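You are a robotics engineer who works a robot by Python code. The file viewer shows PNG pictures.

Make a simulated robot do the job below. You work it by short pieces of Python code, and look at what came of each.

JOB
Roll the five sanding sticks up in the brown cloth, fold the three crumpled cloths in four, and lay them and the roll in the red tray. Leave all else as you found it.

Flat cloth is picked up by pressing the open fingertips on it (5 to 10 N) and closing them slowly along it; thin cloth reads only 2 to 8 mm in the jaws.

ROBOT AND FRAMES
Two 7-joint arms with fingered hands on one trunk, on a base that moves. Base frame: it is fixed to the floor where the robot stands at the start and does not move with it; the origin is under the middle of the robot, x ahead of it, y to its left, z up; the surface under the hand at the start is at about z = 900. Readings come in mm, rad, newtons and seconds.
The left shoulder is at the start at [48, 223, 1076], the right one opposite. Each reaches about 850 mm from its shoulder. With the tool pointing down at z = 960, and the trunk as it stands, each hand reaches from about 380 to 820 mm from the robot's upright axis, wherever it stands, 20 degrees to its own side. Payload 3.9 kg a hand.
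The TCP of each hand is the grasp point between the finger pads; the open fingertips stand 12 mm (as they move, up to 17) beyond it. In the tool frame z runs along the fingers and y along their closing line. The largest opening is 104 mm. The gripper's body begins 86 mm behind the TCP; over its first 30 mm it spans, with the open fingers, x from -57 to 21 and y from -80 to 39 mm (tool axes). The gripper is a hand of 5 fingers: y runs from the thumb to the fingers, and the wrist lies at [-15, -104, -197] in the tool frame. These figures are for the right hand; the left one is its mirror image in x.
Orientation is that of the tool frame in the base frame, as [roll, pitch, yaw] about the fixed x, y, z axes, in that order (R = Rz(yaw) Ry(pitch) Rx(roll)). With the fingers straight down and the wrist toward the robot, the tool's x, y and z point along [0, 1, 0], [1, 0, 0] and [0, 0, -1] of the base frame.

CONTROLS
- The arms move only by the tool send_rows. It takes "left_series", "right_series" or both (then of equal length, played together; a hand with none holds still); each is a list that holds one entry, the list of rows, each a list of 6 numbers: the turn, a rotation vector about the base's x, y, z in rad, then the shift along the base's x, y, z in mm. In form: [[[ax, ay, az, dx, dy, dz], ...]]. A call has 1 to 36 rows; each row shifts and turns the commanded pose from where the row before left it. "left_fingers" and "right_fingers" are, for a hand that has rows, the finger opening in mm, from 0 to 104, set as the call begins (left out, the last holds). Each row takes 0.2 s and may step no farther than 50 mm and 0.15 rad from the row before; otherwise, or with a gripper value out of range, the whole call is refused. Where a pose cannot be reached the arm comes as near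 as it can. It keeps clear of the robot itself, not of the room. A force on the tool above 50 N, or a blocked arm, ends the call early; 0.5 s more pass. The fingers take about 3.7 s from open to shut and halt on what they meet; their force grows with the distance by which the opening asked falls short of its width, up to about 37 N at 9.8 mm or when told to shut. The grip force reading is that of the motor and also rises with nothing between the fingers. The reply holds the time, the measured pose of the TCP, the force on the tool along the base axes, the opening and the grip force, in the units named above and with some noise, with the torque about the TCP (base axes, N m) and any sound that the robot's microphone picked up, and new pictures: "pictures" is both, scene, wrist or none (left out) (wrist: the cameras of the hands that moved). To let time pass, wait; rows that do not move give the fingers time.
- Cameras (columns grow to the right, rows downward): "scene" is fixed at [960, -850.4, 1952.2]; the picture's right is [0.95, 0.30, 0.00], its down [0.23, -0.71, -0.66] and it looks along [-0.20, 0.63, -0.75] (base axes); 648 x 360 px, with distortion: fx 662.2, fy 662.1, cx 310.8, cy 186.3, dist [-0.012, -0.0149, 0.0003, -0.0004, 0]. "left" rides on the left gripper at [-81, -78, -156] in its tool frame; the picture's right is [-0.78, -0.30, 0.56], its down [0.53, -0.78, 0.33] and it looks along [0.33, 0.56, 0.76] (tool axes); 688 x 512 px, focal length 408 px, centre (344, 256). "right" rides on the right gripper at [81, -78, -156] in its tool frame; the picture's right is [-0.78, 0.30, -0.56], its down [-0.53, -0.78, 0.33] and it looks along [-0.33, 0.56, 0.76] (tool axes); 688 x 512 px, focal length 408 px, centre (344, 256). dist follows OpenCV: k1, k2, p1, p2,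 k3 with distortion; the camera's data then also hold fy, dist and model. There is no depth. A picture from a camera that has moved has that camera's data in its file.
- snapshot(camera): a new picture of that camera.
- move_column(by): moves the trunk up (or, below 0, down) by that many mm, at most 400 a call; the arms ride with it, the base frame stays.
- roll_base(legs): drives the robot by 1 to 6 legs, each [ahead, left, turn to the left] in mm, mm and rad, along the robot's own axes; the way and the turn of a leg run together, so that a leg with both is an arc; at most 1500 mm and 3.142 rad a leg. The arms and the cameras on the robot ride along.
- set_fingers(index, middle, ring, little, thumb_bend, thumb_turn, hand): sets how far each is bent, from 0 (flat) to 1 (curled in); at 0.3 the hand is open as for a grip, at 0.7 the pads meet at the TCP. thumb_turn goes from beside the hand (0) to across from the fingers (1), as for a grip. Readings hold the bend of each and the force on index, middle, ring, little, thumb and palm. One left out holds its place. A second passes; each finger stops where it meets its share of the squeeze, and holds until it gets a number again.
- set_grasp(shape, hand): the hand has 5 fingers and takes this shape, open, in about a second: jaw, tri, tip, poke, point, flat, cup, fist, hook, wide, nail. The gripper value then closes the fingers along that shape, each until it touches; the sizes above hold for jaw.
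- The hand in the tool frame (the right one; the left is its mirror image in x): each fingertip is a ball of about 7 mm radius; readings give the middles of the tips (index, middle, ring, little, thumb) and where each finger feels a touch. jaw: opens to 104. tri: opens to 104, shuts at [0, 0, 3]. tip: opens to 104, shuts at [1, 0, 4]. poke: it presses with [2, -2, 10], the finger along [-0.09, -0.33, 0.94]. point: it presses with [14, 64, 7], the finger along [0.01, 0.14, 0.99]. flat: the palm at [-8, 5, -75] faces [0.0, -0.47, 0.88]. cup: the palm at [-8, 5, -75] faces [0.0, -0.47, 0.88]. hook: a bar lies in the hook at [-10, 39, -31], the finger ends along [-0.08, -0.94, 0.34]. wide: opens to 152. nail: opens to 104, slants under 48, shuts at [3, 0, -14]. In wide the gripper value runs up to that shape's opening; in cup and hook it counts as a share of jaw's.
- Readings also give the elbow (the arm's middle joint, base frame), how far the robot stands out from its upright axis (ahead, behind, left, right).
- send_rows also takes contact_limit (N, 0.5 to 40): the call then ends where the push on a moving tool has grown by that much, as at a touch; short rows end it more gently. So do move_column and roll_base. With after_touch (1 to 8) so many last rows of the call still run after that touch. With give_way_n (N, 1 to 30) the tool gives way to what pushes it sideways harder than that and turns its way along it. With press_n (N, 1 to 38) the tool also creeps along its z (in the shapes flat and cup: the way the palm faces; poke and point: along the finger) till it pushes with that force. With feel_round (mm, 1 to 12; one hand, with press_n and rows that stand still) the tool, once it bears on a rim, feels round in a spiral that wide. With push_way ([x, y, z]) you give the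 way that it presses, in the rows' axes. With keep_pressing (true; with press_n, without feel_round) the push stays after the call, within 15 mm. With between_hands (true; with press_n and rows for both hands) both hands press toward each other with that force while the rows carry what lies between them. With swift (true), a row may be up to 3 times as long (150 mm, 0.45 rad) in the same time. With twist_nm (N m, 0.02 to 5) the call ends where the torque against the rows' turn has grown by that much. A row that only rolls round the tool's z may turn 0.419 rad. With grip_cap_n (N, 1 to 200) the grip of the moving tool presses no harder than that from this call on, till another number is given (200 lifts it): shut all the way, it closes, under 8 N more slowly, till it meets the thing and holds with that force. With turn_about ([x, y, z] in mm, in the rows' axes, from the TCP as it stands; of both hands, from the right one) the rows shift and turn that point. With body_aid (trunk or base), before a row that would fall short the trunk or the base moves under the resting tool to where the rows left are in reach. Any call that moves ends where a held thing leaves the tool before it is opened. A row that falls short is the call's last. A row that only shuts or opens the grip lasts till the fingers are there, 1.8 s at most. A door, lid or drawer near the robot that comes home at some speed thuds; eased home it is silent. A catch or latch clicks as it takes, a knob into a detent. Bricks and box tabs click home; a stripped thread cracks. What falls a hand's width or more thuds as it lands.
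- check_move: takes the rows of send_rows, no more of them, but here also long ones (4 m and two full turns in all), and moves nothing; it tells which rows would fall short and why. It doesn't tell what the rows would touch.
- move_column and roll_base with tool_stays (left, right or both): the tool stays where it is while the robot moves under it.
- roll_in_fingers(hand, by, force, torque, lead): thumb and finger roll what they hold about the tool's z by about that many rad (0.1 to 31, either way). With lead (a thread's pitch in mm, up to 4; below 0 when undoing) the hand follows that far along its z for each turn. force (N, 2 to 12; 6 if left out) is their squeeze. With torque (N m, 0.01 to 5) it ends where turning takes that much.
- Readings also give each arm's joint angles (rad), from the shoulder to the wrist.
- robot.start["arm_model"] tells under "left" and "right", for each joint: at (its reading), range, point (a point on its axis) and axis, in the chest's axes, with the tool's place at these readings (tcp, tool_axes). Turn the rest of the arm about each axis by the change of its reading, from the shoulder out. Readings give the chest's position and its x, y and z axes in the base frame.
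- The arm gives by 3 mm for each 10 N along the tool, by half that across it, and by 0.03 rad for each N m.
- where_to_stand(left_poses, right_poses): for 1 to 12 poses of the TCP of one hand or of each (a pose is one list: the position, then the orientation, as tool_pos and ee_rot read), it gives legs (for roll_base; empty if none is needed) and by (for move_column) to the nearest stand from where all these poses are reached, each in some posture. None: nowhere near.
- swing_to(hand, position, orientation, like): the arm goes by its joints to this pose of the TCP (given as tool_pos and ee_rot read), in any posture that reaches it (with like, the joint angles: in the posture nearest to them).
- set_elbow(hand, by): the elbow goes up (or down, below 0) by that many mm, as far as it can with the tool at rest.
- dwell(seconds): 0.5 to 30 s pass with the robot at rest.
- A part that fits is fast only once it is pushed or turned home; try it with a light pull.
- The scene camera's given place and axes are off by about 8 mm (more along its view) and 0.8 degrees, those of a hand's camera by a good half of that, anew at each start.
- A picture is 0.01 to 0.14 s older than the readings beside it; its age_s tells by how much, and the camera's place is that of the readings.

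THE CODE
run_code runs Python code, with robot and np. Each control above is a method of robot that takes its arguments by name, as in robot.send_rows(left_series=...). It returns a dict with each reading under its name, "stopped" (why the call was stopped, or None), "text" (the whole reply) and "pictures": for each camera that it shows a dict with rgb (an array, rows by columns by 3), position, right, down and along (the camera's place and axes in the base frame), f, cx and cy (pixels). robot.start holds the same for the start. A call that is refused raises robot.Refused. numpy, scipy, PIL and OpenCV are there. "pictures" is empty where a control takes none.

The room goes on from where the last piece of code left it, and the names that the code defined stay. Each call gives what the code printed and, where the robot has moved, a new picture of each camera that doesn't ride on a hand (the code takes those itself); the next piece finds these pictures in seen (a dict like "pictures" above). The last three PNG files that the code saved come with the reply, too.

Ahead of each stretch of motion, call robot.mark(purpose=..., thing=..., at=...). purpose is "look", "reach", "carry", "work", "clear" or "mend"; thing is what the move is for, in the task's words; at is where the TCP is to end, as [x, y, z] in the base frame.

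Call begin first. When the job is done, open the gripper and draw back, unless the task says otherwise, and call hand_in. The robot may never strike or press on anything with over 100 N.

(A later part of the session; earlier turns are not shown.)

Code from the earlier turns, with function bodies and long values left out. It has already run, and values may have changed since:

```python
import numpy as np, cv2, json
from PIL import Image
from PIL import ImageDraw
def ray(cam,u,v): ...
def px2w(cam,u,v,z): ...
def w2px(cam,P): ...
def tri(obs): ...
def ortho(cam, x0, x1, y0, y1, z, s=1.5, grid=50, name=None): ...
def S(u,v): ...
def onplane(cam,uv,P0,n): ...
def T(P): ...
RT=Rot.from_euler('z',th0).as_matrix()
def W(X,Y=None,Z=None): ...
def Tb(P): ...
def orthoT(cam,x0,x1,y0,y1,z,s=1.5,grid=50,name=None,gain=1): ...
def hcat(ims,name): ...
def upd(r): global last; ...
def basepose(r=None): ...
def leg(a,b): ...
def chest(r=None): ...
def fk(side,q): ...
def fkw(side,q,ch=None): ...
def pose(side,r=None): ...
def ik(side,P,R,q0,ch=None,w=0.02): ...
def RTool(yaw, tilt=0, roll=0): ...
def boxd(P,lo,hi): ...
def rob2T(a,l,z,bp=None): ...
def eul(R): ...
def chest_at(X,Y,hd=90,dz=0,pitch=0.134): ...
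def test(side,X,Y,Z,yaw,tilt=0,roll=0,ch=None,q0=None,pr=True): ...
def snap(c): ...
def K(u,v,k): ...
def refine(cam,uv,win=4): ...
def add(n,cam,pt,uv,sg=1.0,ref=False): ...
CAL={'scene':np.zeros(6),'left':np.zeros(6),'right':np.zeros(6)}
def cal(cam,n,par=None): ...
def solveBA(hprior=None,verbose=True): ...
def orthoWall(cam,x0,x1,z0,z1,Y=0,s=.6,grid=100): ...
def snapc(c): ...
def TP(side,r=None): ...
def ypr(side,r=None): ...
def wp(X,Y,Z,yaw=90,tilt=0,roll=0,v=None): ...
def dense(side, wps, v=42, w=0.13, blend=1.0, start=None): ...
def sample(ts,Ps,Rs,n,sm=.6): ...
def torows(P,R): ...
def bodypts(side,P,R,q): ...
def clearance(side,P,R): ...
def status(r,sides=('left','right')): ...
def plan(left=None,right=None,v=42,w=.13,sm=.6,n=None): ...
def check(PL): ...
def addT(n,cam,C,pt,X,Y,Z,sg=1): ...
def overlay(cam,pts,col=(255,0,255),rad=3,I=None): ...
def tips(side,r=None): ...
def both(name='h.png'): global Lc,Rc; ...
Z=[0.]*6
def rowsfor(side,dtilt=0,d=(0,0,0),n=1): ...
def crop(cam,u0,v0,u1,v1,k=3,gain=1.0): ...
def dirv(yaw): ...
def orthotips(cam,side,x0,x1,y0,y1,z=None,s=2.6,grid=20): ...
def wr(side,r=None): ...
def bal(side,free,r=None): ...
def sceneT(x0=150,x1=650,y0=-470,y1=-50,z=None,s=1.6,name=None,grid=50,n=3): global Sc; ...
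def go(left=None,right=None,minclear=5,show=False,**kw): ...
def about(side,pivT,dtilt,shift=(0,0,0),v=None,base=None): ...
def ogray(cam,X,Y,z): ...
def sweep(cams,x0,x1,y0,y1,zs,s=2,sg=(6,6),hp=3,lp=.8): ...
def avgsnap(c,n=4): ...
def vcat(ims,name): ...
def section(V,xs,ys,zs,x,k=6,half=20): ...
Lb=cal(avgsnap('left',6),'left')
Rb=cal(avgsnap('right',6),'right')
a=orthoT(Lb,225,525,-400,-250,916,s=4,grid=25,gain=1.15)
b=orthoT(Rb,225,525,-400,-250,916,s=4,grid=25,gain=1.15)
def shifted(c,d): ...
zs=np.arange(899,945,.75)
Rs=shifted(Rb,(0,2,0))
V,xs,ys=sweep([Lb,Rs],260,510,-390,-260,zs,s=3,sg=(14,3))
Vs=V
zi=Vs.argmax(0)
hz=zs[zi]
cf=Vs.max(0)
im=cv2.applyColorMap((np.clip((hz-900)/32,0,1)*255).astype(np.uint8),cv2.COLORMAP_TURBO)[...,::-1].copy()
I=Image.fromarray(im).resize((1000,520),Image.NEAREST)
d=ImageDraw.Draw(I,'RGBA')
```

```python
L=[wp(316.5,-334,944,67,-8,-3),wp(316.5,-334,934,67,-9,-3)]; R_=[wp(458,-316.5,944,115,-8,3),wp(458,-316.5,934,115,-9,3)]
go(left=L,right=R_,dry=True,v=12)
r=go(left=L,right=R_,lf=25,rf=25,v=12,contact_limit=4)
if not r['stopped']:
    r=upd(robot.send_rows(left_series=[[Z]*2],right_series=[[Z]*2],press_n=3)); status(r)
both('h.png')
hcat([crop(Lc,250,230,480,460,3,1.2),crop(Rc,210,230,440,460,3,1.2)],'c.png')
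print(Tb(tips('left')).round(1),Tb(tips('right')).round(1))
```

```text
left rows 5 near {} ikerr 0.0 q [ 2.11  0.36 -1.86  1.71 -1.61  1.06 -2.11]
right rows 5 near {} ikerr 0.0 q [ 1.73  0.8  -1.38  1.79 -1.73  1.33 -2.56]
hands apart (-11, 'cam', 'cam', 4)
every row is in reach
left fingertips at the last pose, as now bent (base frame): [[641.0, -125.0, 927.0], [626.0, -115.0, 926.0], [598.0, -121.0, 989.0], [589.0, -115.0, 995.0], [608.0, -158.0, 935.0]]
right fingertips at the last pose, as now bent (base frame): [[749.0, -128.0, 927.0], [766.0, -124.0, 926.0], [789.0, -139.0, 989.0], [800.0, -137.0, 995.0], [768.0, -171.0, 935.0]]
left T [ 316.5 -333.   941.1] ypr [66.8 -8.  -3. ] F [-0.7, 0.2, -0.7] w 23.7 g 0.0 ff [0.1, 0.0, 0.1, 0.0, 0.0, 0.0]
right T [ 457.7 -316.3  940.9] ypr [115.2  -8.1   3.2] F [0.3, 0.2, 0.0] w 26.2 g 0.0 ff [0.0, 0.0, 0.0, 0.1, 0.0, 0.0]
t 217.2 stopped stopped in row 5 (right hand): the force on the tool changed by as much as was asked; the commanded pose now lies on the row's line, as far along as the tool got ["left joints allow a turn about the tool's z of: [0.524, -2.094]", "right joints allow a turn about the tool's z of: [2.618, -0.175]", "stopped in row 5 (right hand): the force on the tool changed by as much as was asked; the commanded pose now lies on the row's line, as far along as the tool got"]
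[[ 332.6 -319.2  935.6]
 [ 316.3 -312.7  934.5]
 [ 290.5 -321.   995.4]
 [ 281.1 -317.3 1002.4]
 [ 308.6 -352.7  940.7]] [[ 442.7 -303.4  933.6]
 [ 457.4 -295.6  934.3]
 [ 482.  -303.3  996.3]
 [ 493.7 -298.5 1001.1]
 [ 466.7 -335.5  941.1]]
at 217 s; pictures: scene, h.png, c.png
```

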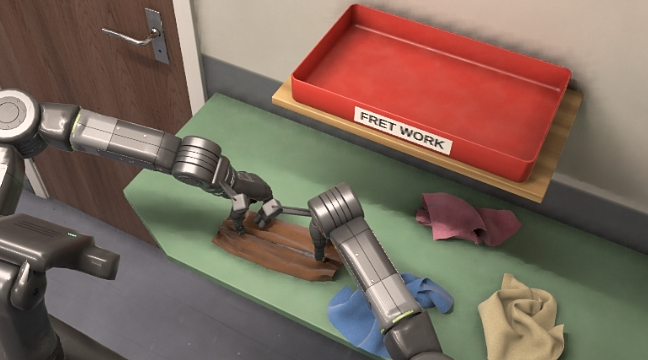

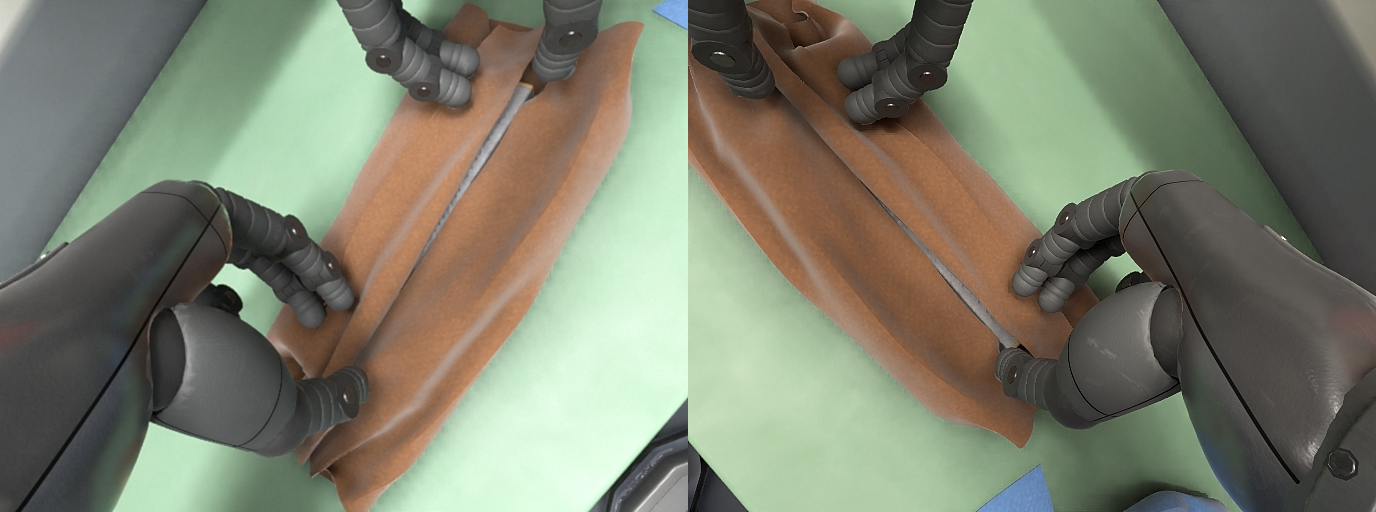

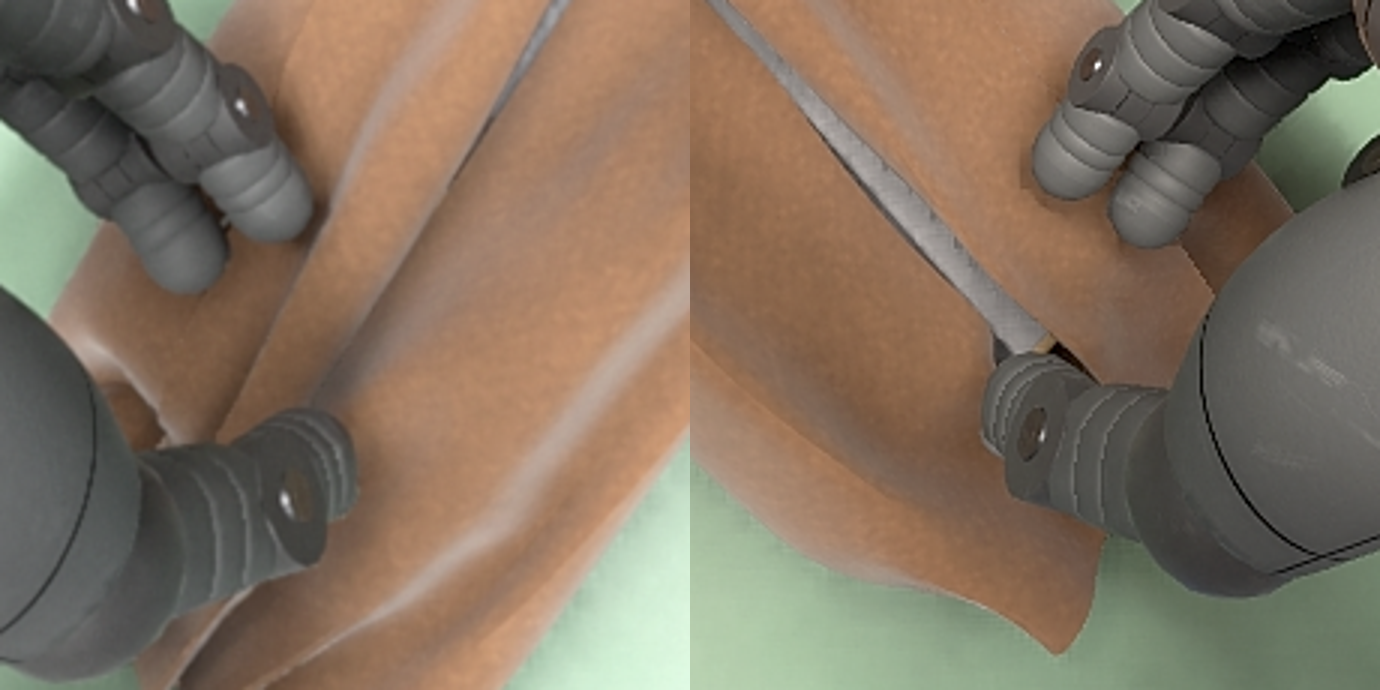

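```python
Lb=cal(avgsnap('left',6),'left'); Rb=cal(avgsnap('right',6),'right')
print(Tb(np.array(Lb['position'])),Tb(np.array(Rb['position'])))
Rs=shifted(Rb,(0,2,0))
a=orthoT(Lb,225,525,-410,-260,916,s=4,grid=25,gain=1.15); b=orthoT(Rs,225,525,-410,-260,916,s=4,grid=25,gain=1.15)
vcat([a,b],'o.png')
V,xs,ys=sweep([Lb,Rs],260,510,-400,-260,zs,s=3,sg=(14,3))
vcat([section(V,xs,ys,zs,x,k=6,half=25) for x in (345,375,410,435)],'sec.png')
sceneT(name=None); crop(Sc,200,150,380,300,6).save('c.png')
```

```text
[ 369.95599648 -411.01125459 1100.80568265] [ 418.83864298 -401.14940605 1116.84904697]
at 217 s; pictures: o.png, sec.png, c.png
```

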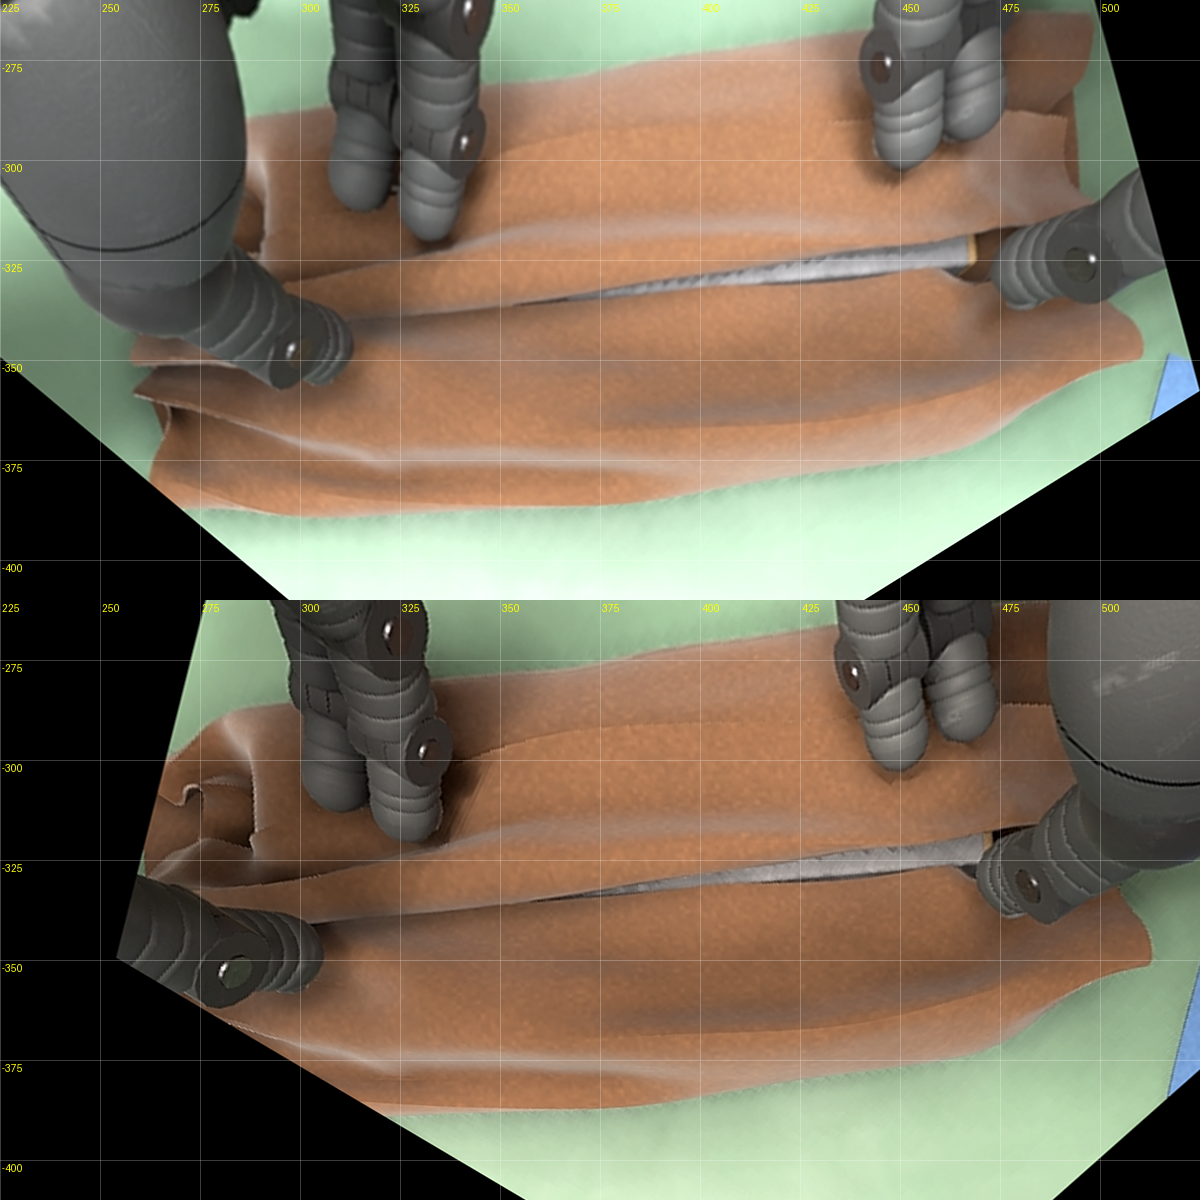

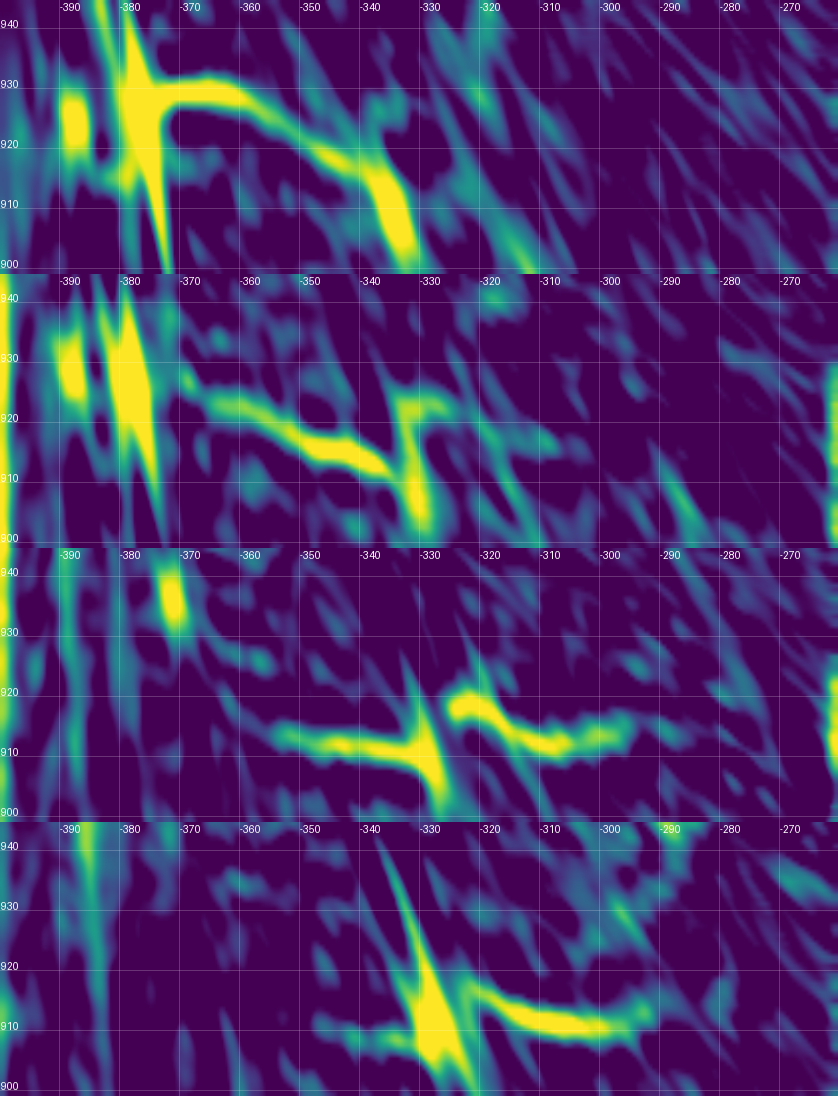

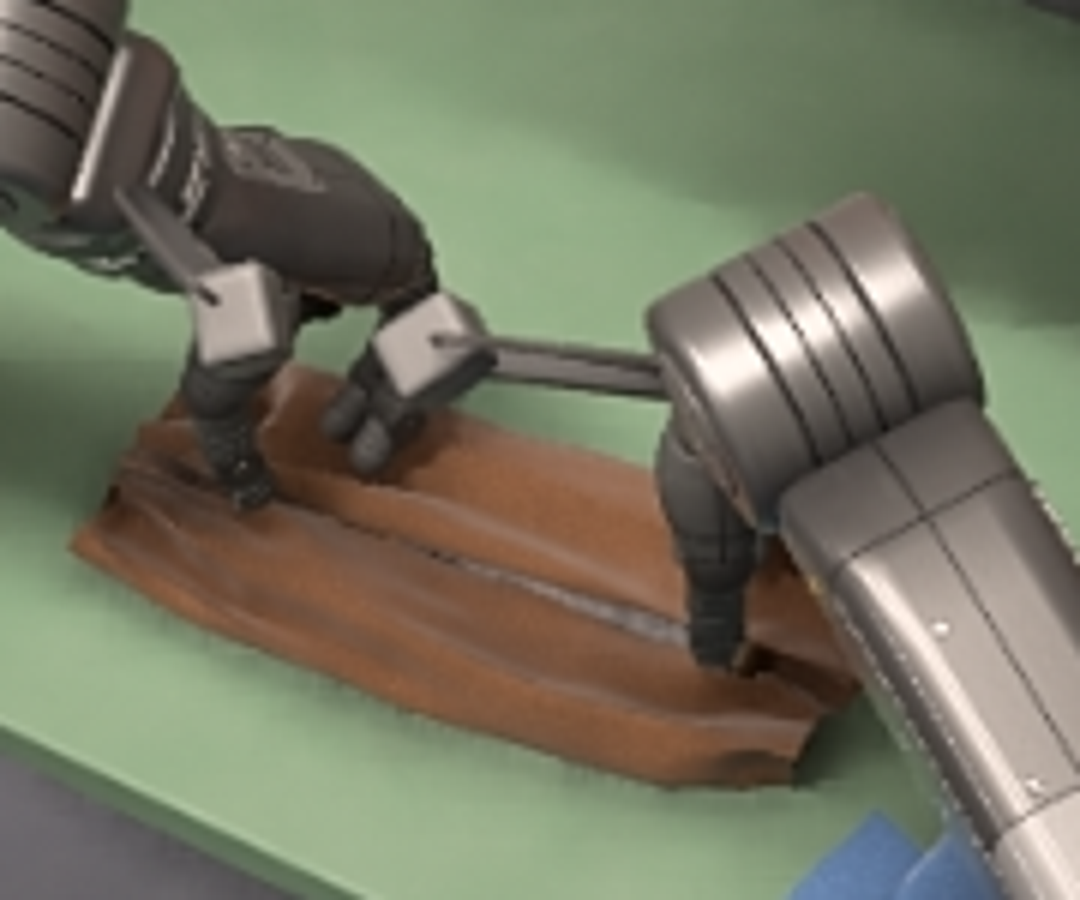

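```python
r=go(left=[wp(318.5,-329,931.5,67,-3,-2)],right=[wp(454,-310.5,931.5,115,-3,2)],v=6,contact_limit=5)
r=upd(robot.send_rows(left_series=[[Z]*2],right_series=[[Z]*2],press_n=5)); status(r)
both('h.png')
hcat([crop(Lc,250,230,480,460,3,1.2),crop(Rc,210,230,440,460,3,1.2)],'c.png')
print(Tb(tips('left')).round(1),Tb(tips('right')).round(1))
```

```text
left T [ 318.4 -329.6  931.6] ypr [67.3 -3.9 -2.2] F [-0.9, 0.3, -0.5] w 23.7 g 0.0 ff [0.0, 0.1, 0.1, 0.1, 0.1, 0.0]
right T [ 454.7 -310.6  931.2] ypr [115.   -3.8   1.8] F [0.2, 0.0, 0.3] w 26.2 g 0.0 ff [0.1, 0.1, 0.0, 0.0, 0.1, 0.0]
t 218.5 stopped None ["left joints allow a turn about the tool's z of: [0.524, -2.269]", "right joints allow a turn about the tool's z of: [3.142, -0.349]"]
left T [ 318.9 -330.1  928.9] ypr [67.3 -3.7 -2.2] F [0.2, 0.0, 2.8] w 23.8 g 0.0 ff [0.1, 0.0, 0.0, 0.1, 0.1, 0.1]
right T [ 453.9 -311.1  928.7] ypr [115.   -3.6   1.9] F [-0.2, -0.1, 3.7] w 26.2 g 0.0 ff [0.1, 0.0, 0.0, 0.0, 0.1, 0.1]
t 219.4 stopped None ["left joints allow a turn about the tool's z of: [0.524, -2.269]", "right joints allow a turn about the tool's z of: [3.142, -0.349]"]
[[ 335.  -315.8  924.7]
 [ 317.2 -310.1  924.2]
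 [ 291.9 -322.3  983.5]
 [ 282.4 -319.3  990.6]
 [ 311.1 -349.8  926.9]] [[ 438.9 -297.6  922.7]
 [ 454.3 -290.9  923.8]
 [ 479.  -302.6  984.7]
 [ 490.8 -298.2  989.6]
 [ 463.  -330.2  927.2]]
at 220 s; pictures: scene, h.png, c.png
```

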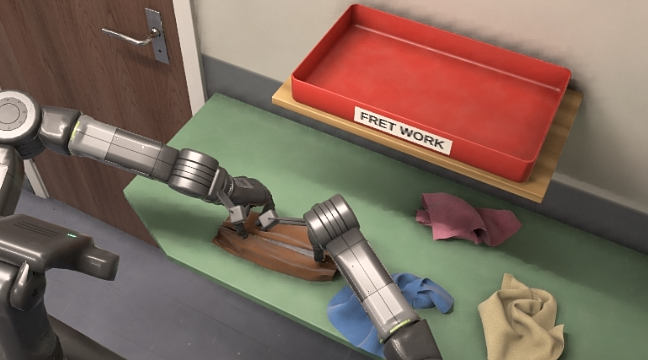

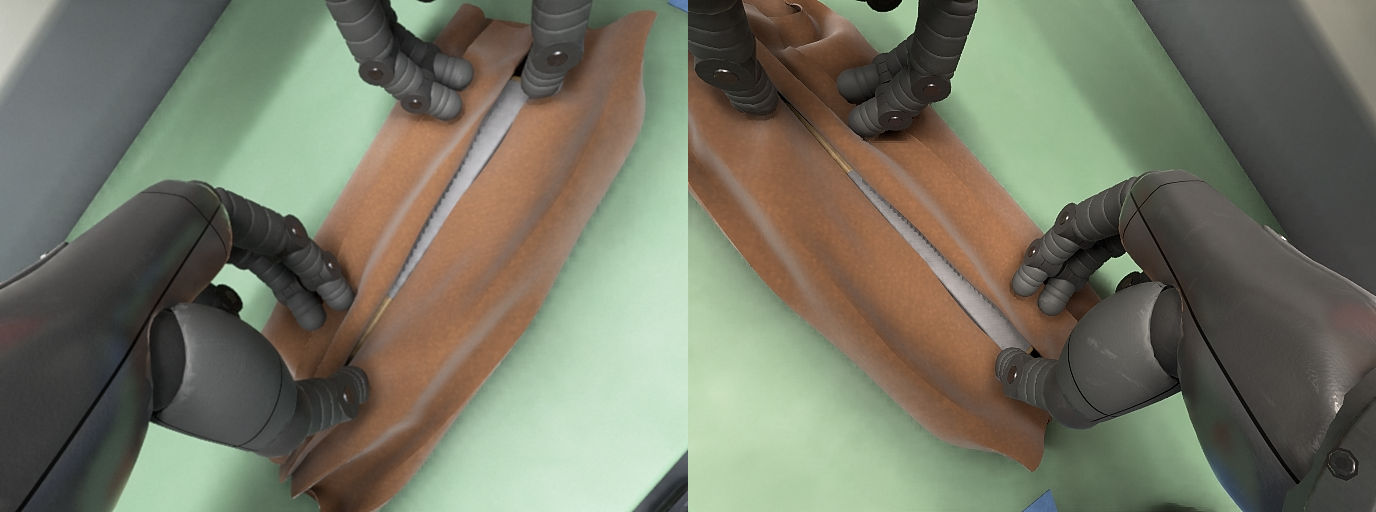

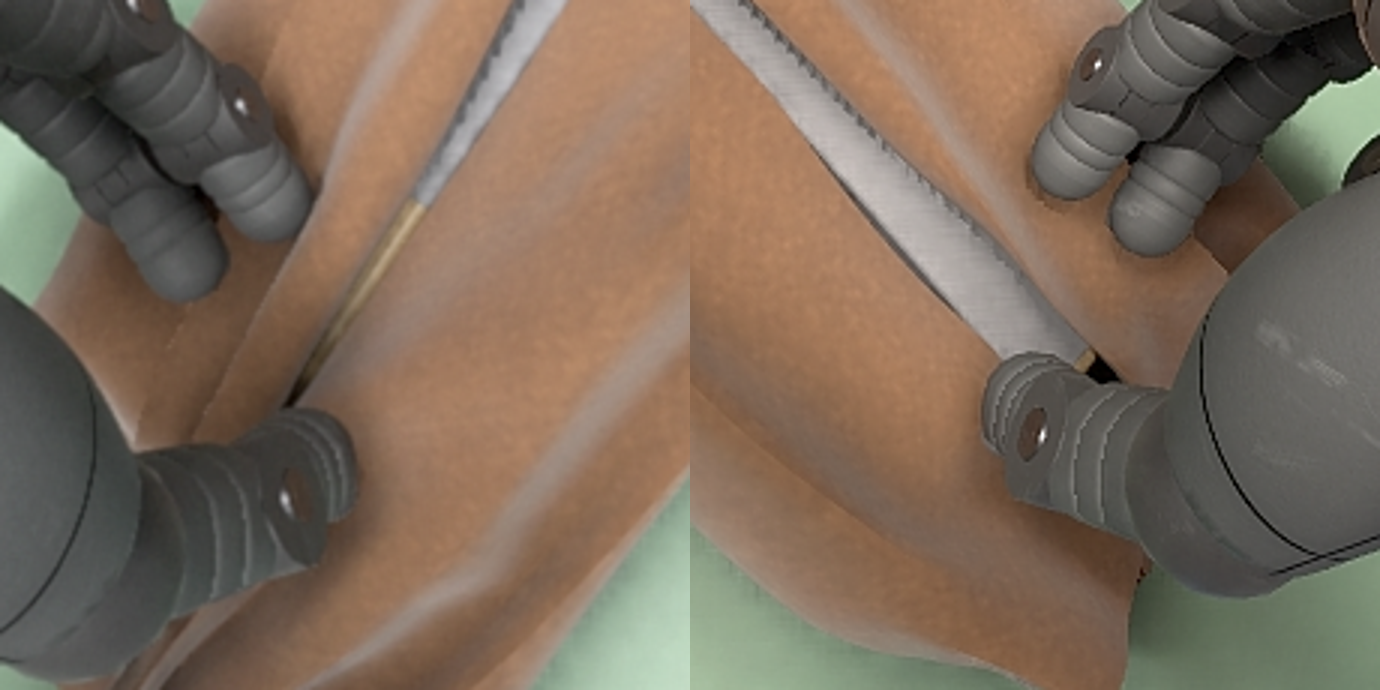

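```python
robot.mark(purpose='work',thing='brown cloth',at=W(318,-335,960).tolist())
def dv(yaw): return np.array([np.cos(np.radians(yaw)),np.sin(np.radians(yaw)),0])
r=upd(robot.send_rows(left_series=[rowsfor('left',0,-6*dv(67),7)],right_series=[rowsfor('right',0,-5*dv(115),7)],left_fingers=0,right_fingers=0,press_n=4,grip_cap_n=20)); status(r)
both('h.png')
hcat([crop(Lc,250,230,480,460,3,1.2),crop(Rc,210,230,440,460,3,1.2)],'c.png')
print(Tb(tips('left')).round(1),Tb(tips('right')).round(1))
```

```text
left T [ 316.6 -334.5  927. ] ypr [67.3 -3.6 -2.2] F [0.6, 1.4, 3.7] w 0.0 g 19.9 ff [0.0, 0.0, 0.0, 0.1, 0.1, 0.0]
right T [ 455.6 -315.5  925.5] ypr [115.   -3.8   2. ] F [-1.8, 1.0, 3.0] w 0.0 g 20.4 ff [0.0, 0.0, 0.0, 0.0, 1.3, 0.0]
t 222.9 stopped None ["left joints allow a turn about the tool's z of: [0.524, -2.443]", "right joints allow a turn about the tool's z of: [5.934, -0.349]"]
[[ 326.4 -335.4  923.4]
 [ 310.  -328.2  922.9]
 [ 291.3 -324.8  990.6]
 [ 279.2 -320.7  995.9]
 [ 318.7 -335.5  924.3]] [[ 447.2 -318.7  921.2]
 [ 460.9 -310.9  919.5]
 [ 481.  -305.   990.2]
 [ 492.  -300.4  994.5]
 [ 457.5 -321.8  922.2]]
at 223 s; pictures: scene, h.png, c.png
```

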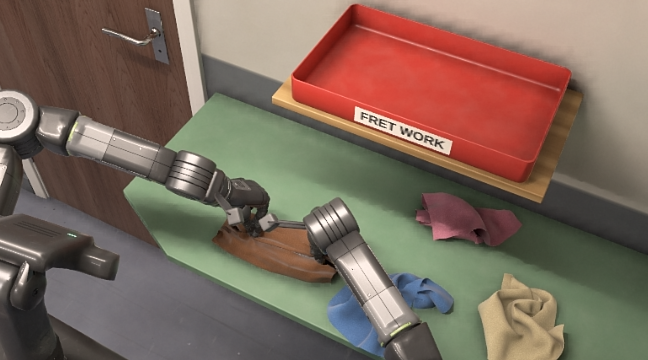

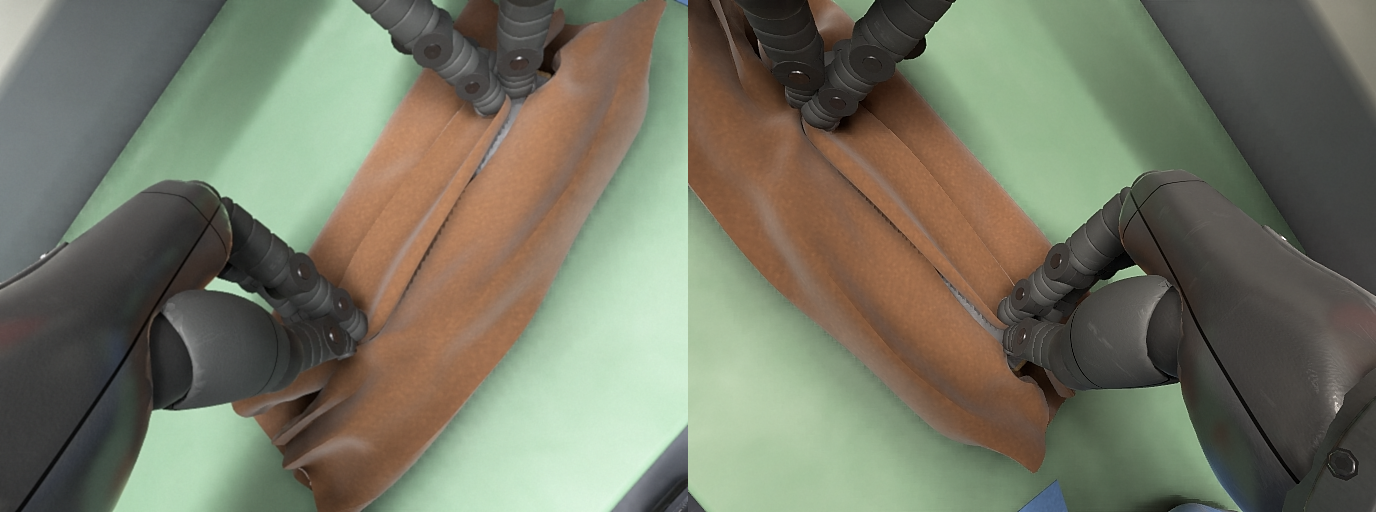

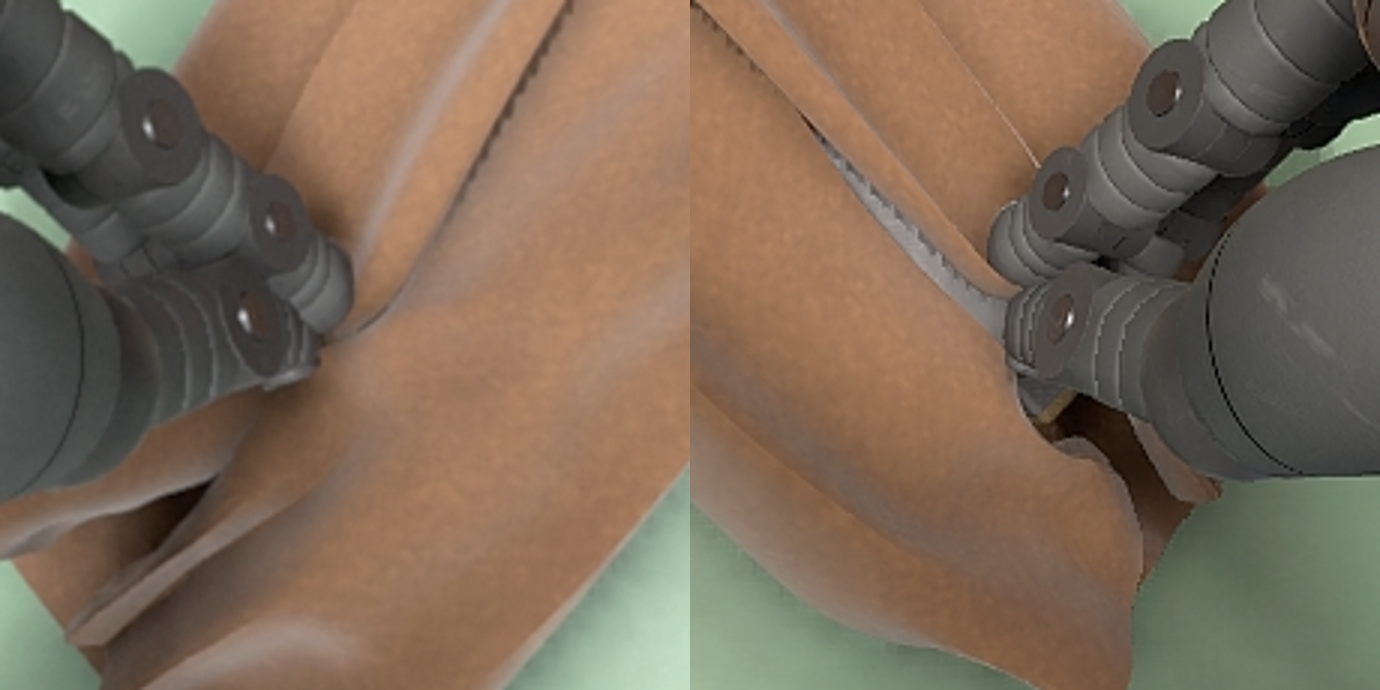

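```python
r=go(left=[wp(316,-330,942,67,0,-2),wp(314,-315,962,67,3,-2)],right=[wp(456,-311,941,115,0,2),wp(455,-297,962,115,3,2)],v=12)
both('h.png')
a=orthoT(Lc,225,525,-410,-250,915,s=4,grid=25,gain=1.15); b=orthoT(Rc,225,525,-410,-250,915,s=4,grid=25,gain=1.15)
vcat([a,b],'o.png')
```

```text
left T [ 313.  -316.6  959.7] ypr [67.   2.6 -1.7] F [-0.6, 0.3, -0.6] w 0.0 g 20.0 ff [0.0, 0.0, 0.0, 0.1, 0.0, 0.0]
right T [ 455.4 -297.6  960.4] ypr [114.9   3.    1.9] F [0.0, 0.1, 0.2] w 0.0 g 19.3 ff [0.0, 0.0, 0.1, 0.0, 0.0, 0.1]
t 224.5 stopped None ["left joints allow a turn about the tool's z of: [0.524, -2.618]", "right joints allow a turn about the tool's z of: [5.76, -0.175]"]
at 226 s; pictures: scene, h.png, o.png
```

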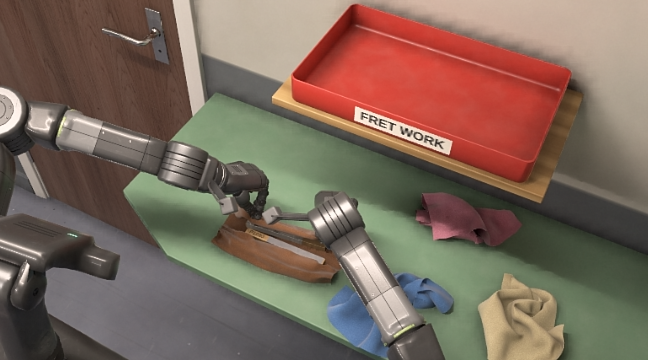

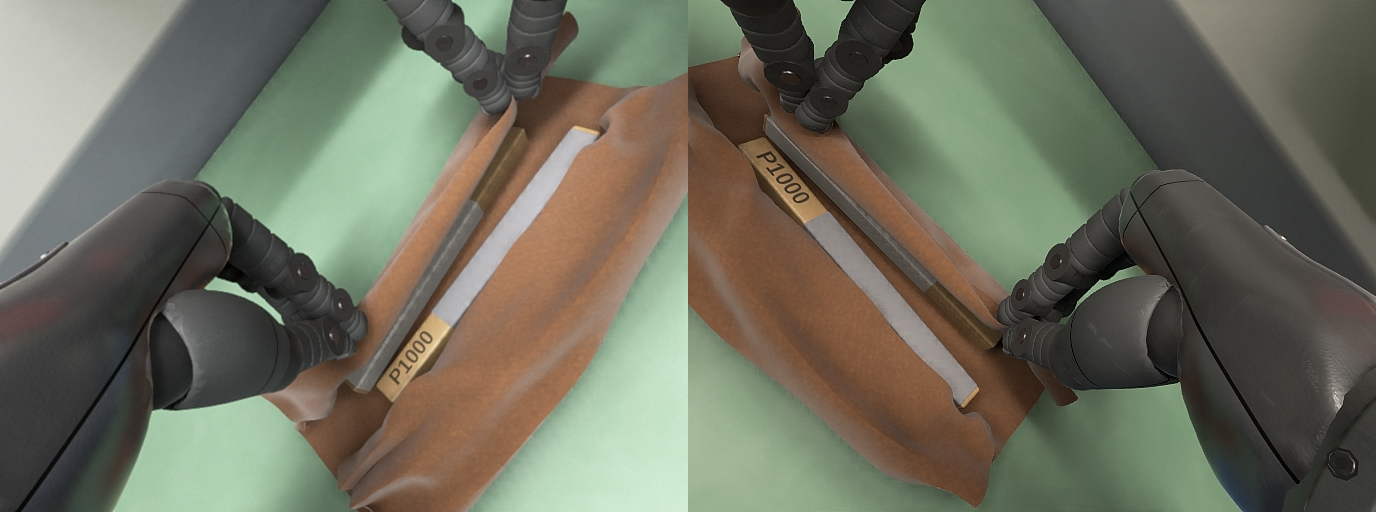

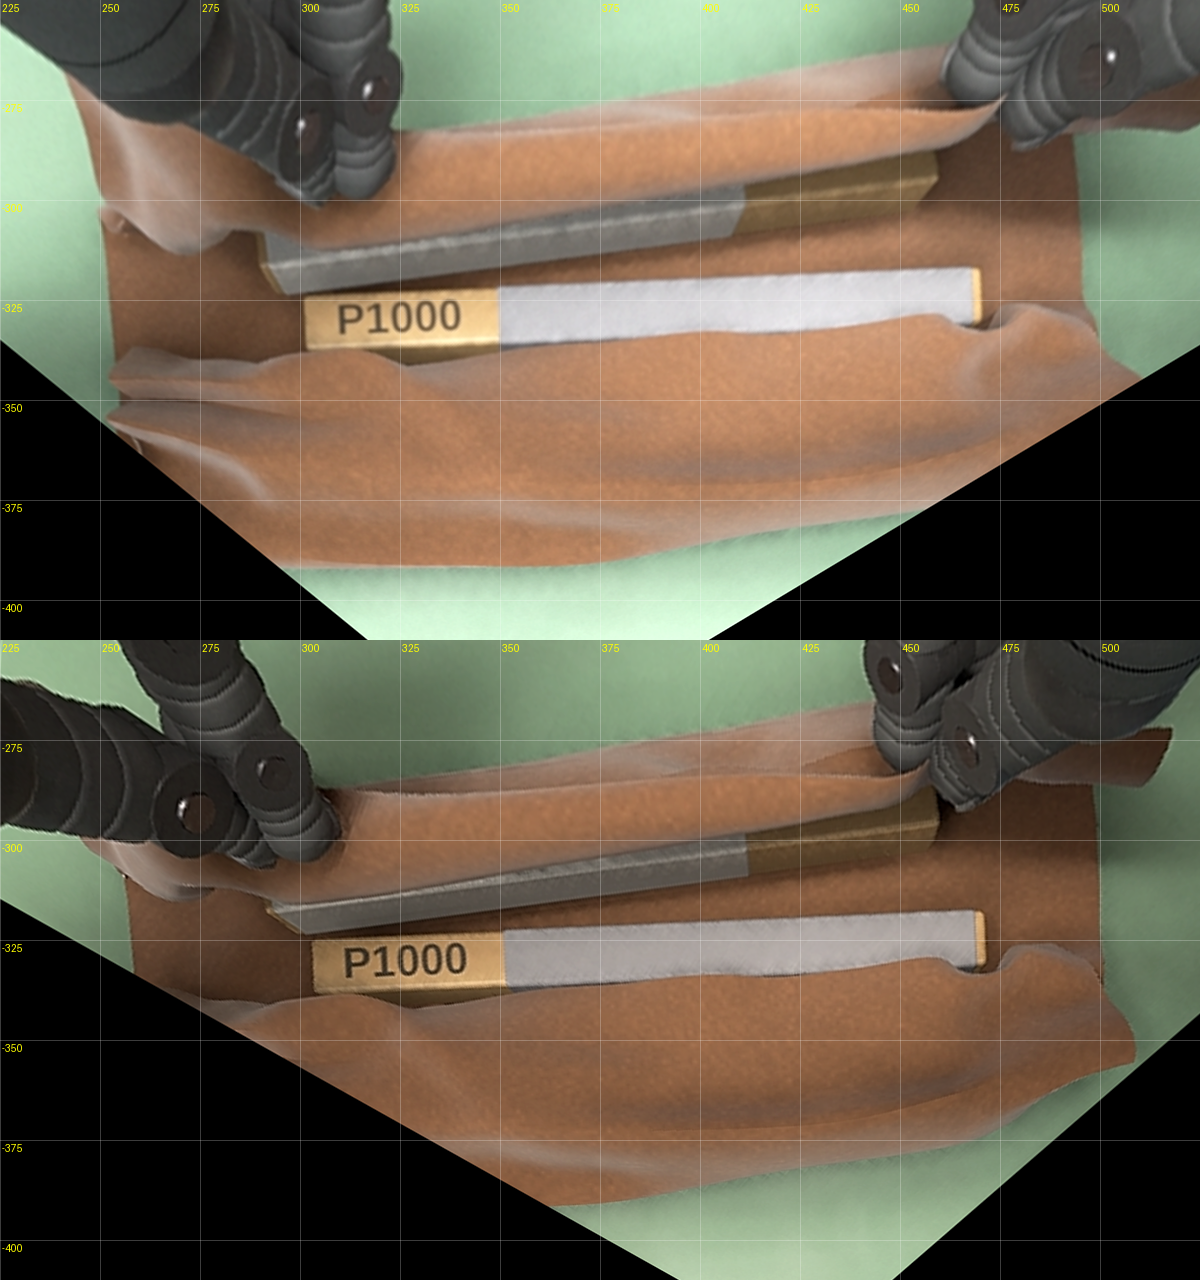

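```python
r=go(left=[wp(313,-326,990,67,4,-2)],right=[wp(456,-314,990,115,4,2)],v=7)
both('h.png')
a=orthoT(Lc,225,525,-410,-250,915,s=4,grid=25,gain=1.15); b=orthoT(Rc,225,525,-410,-250,915,s=4,grid=25,gain=1.15)
vcat([a,b],'o.png')
sceneT(name=None); crop(Sc,200,150,380,300,6).save('c.png')
```

```text
left T [ 312.8 -326.   990. ] ypr [67.1  4.  -2.3] F [-0.9, 0.5, -0.9] w 0.0 g 19.9 ff [0.0, 0.0, 0.0, 0.0, 0.0, 0.1]
right T [ 456.1 -313.6  990.1] ypr [114.9   3.9   2.1] F [-0.3, 0.3, -0.4] w 0.0 g 20.2 ff [0.0, 0.0, 0.0, 0.0, 0.0, 0.0]
t 230.3 stopped None ["left joints allow a turn about the tool's z of: [0.524, -2.618]", "right joints allow a turn about the tool's z of: [5.934, -0.349]"]
at 234 s; pictures: scene, h.png, o.png, c.png
```

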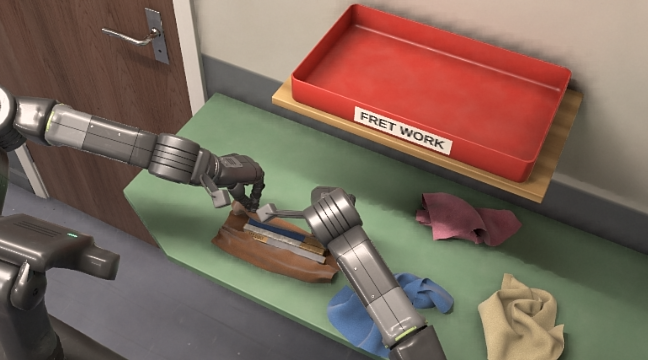

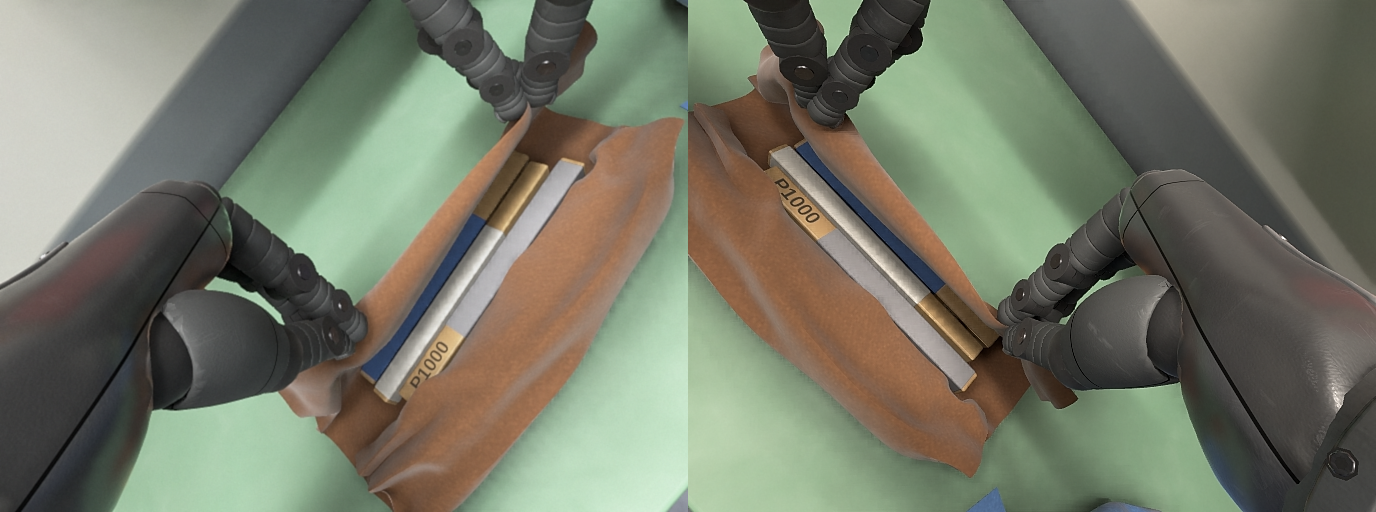

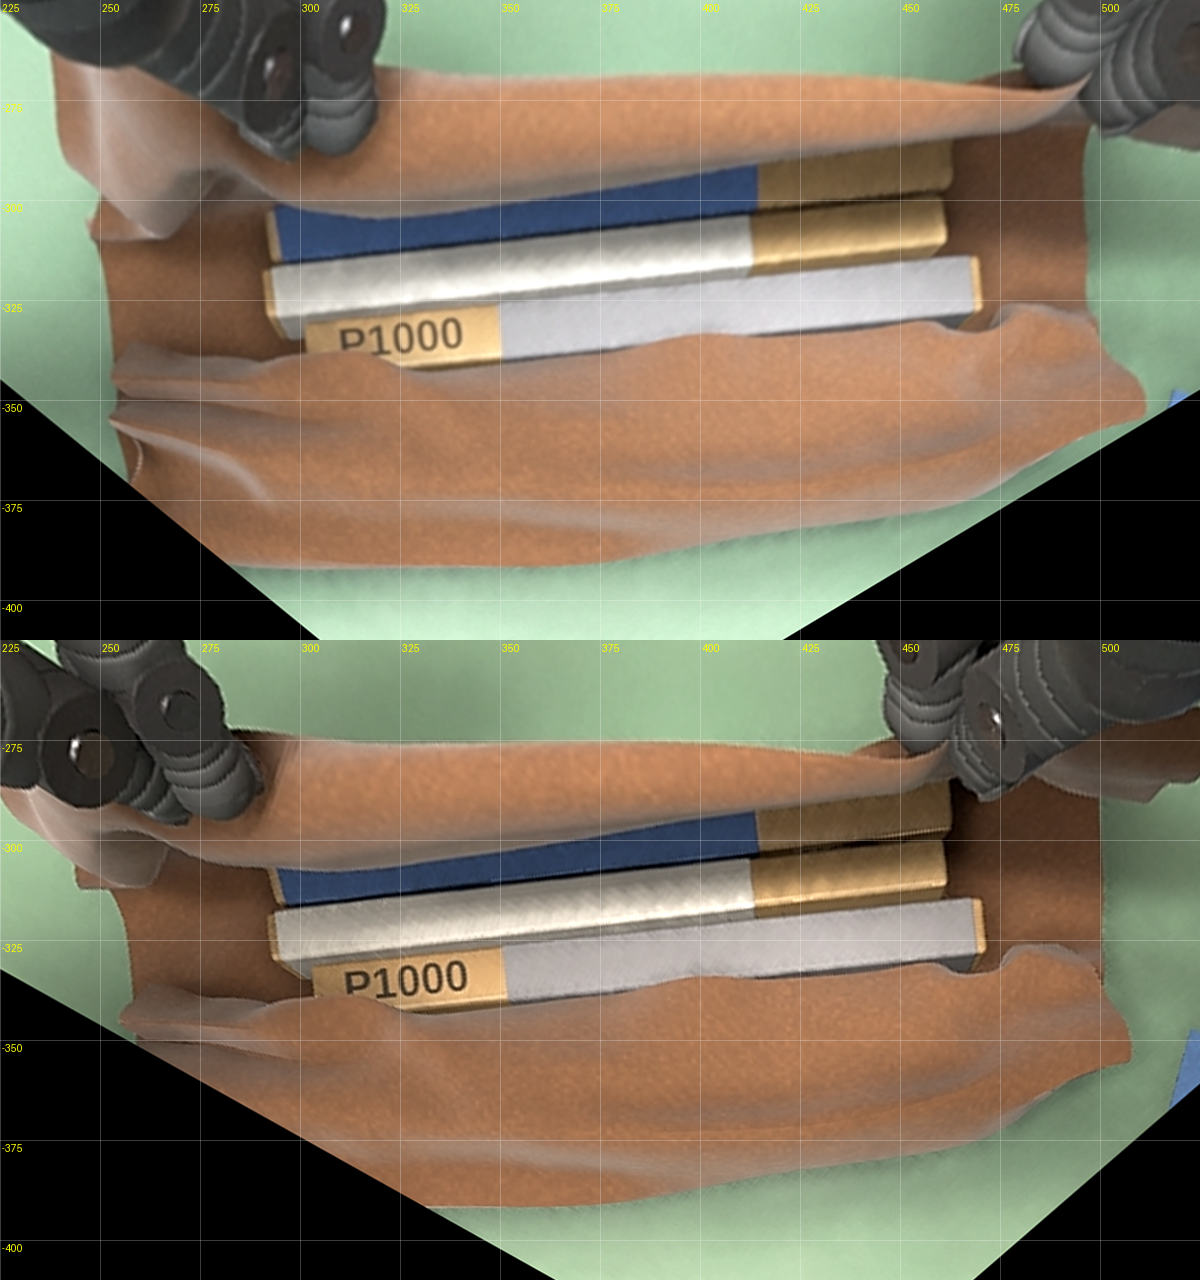

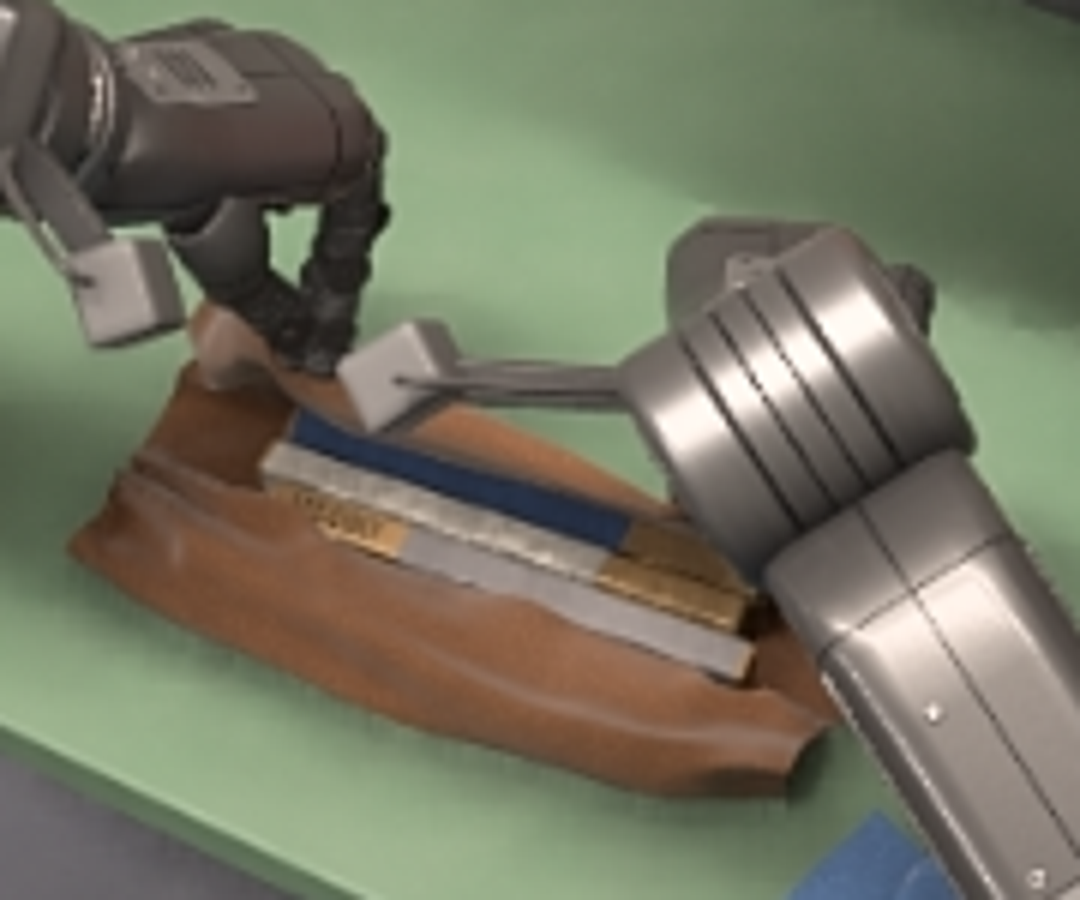

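```python
r=go(left=[wp(313,-336,1012,67,5,-2)],right=[wp(456,-326,1012,115,5,2)],v=7)
both('h.png'); Sc=snapc('scene')
a=orthoT(Lc,225,525,-410,-250,915,s=4,grid=25,gain=1.15); b=orthoT(Rc,225,525,-410,-250,915,s=4,grid=25,gain=1.15)
vcat([a,b],'o.png')
crop(Sc,200,150,380,300,6).save('c.png')
```

```text
left T [ 312.9 -335.7 1011.8] ypr [67.1  4.9 -1.8] F [-0.9, 0.4, -1.0] w 0.0 g 19.8 ff [0.1, 0.1, 0.0, 0.0, 0.0, 0.0]
right T [ 456.2 -326.  1011.8] ypr [114.9   5.1   1.9] F [0.0, 0.5, -0.2] w 0.0 g 19.9 ff [0.0, 0.0, 0.0, 0.1, 0.1, 0.0]
t 238.3 stopped None ["left joints allow a turn about the tool's z of: [0.524, -2.618]", "right joints allow a turn about the tool's z of: [5.934, -0.349]"]
at 239 s; pictures: scene, h.png, o.png, c.png
```

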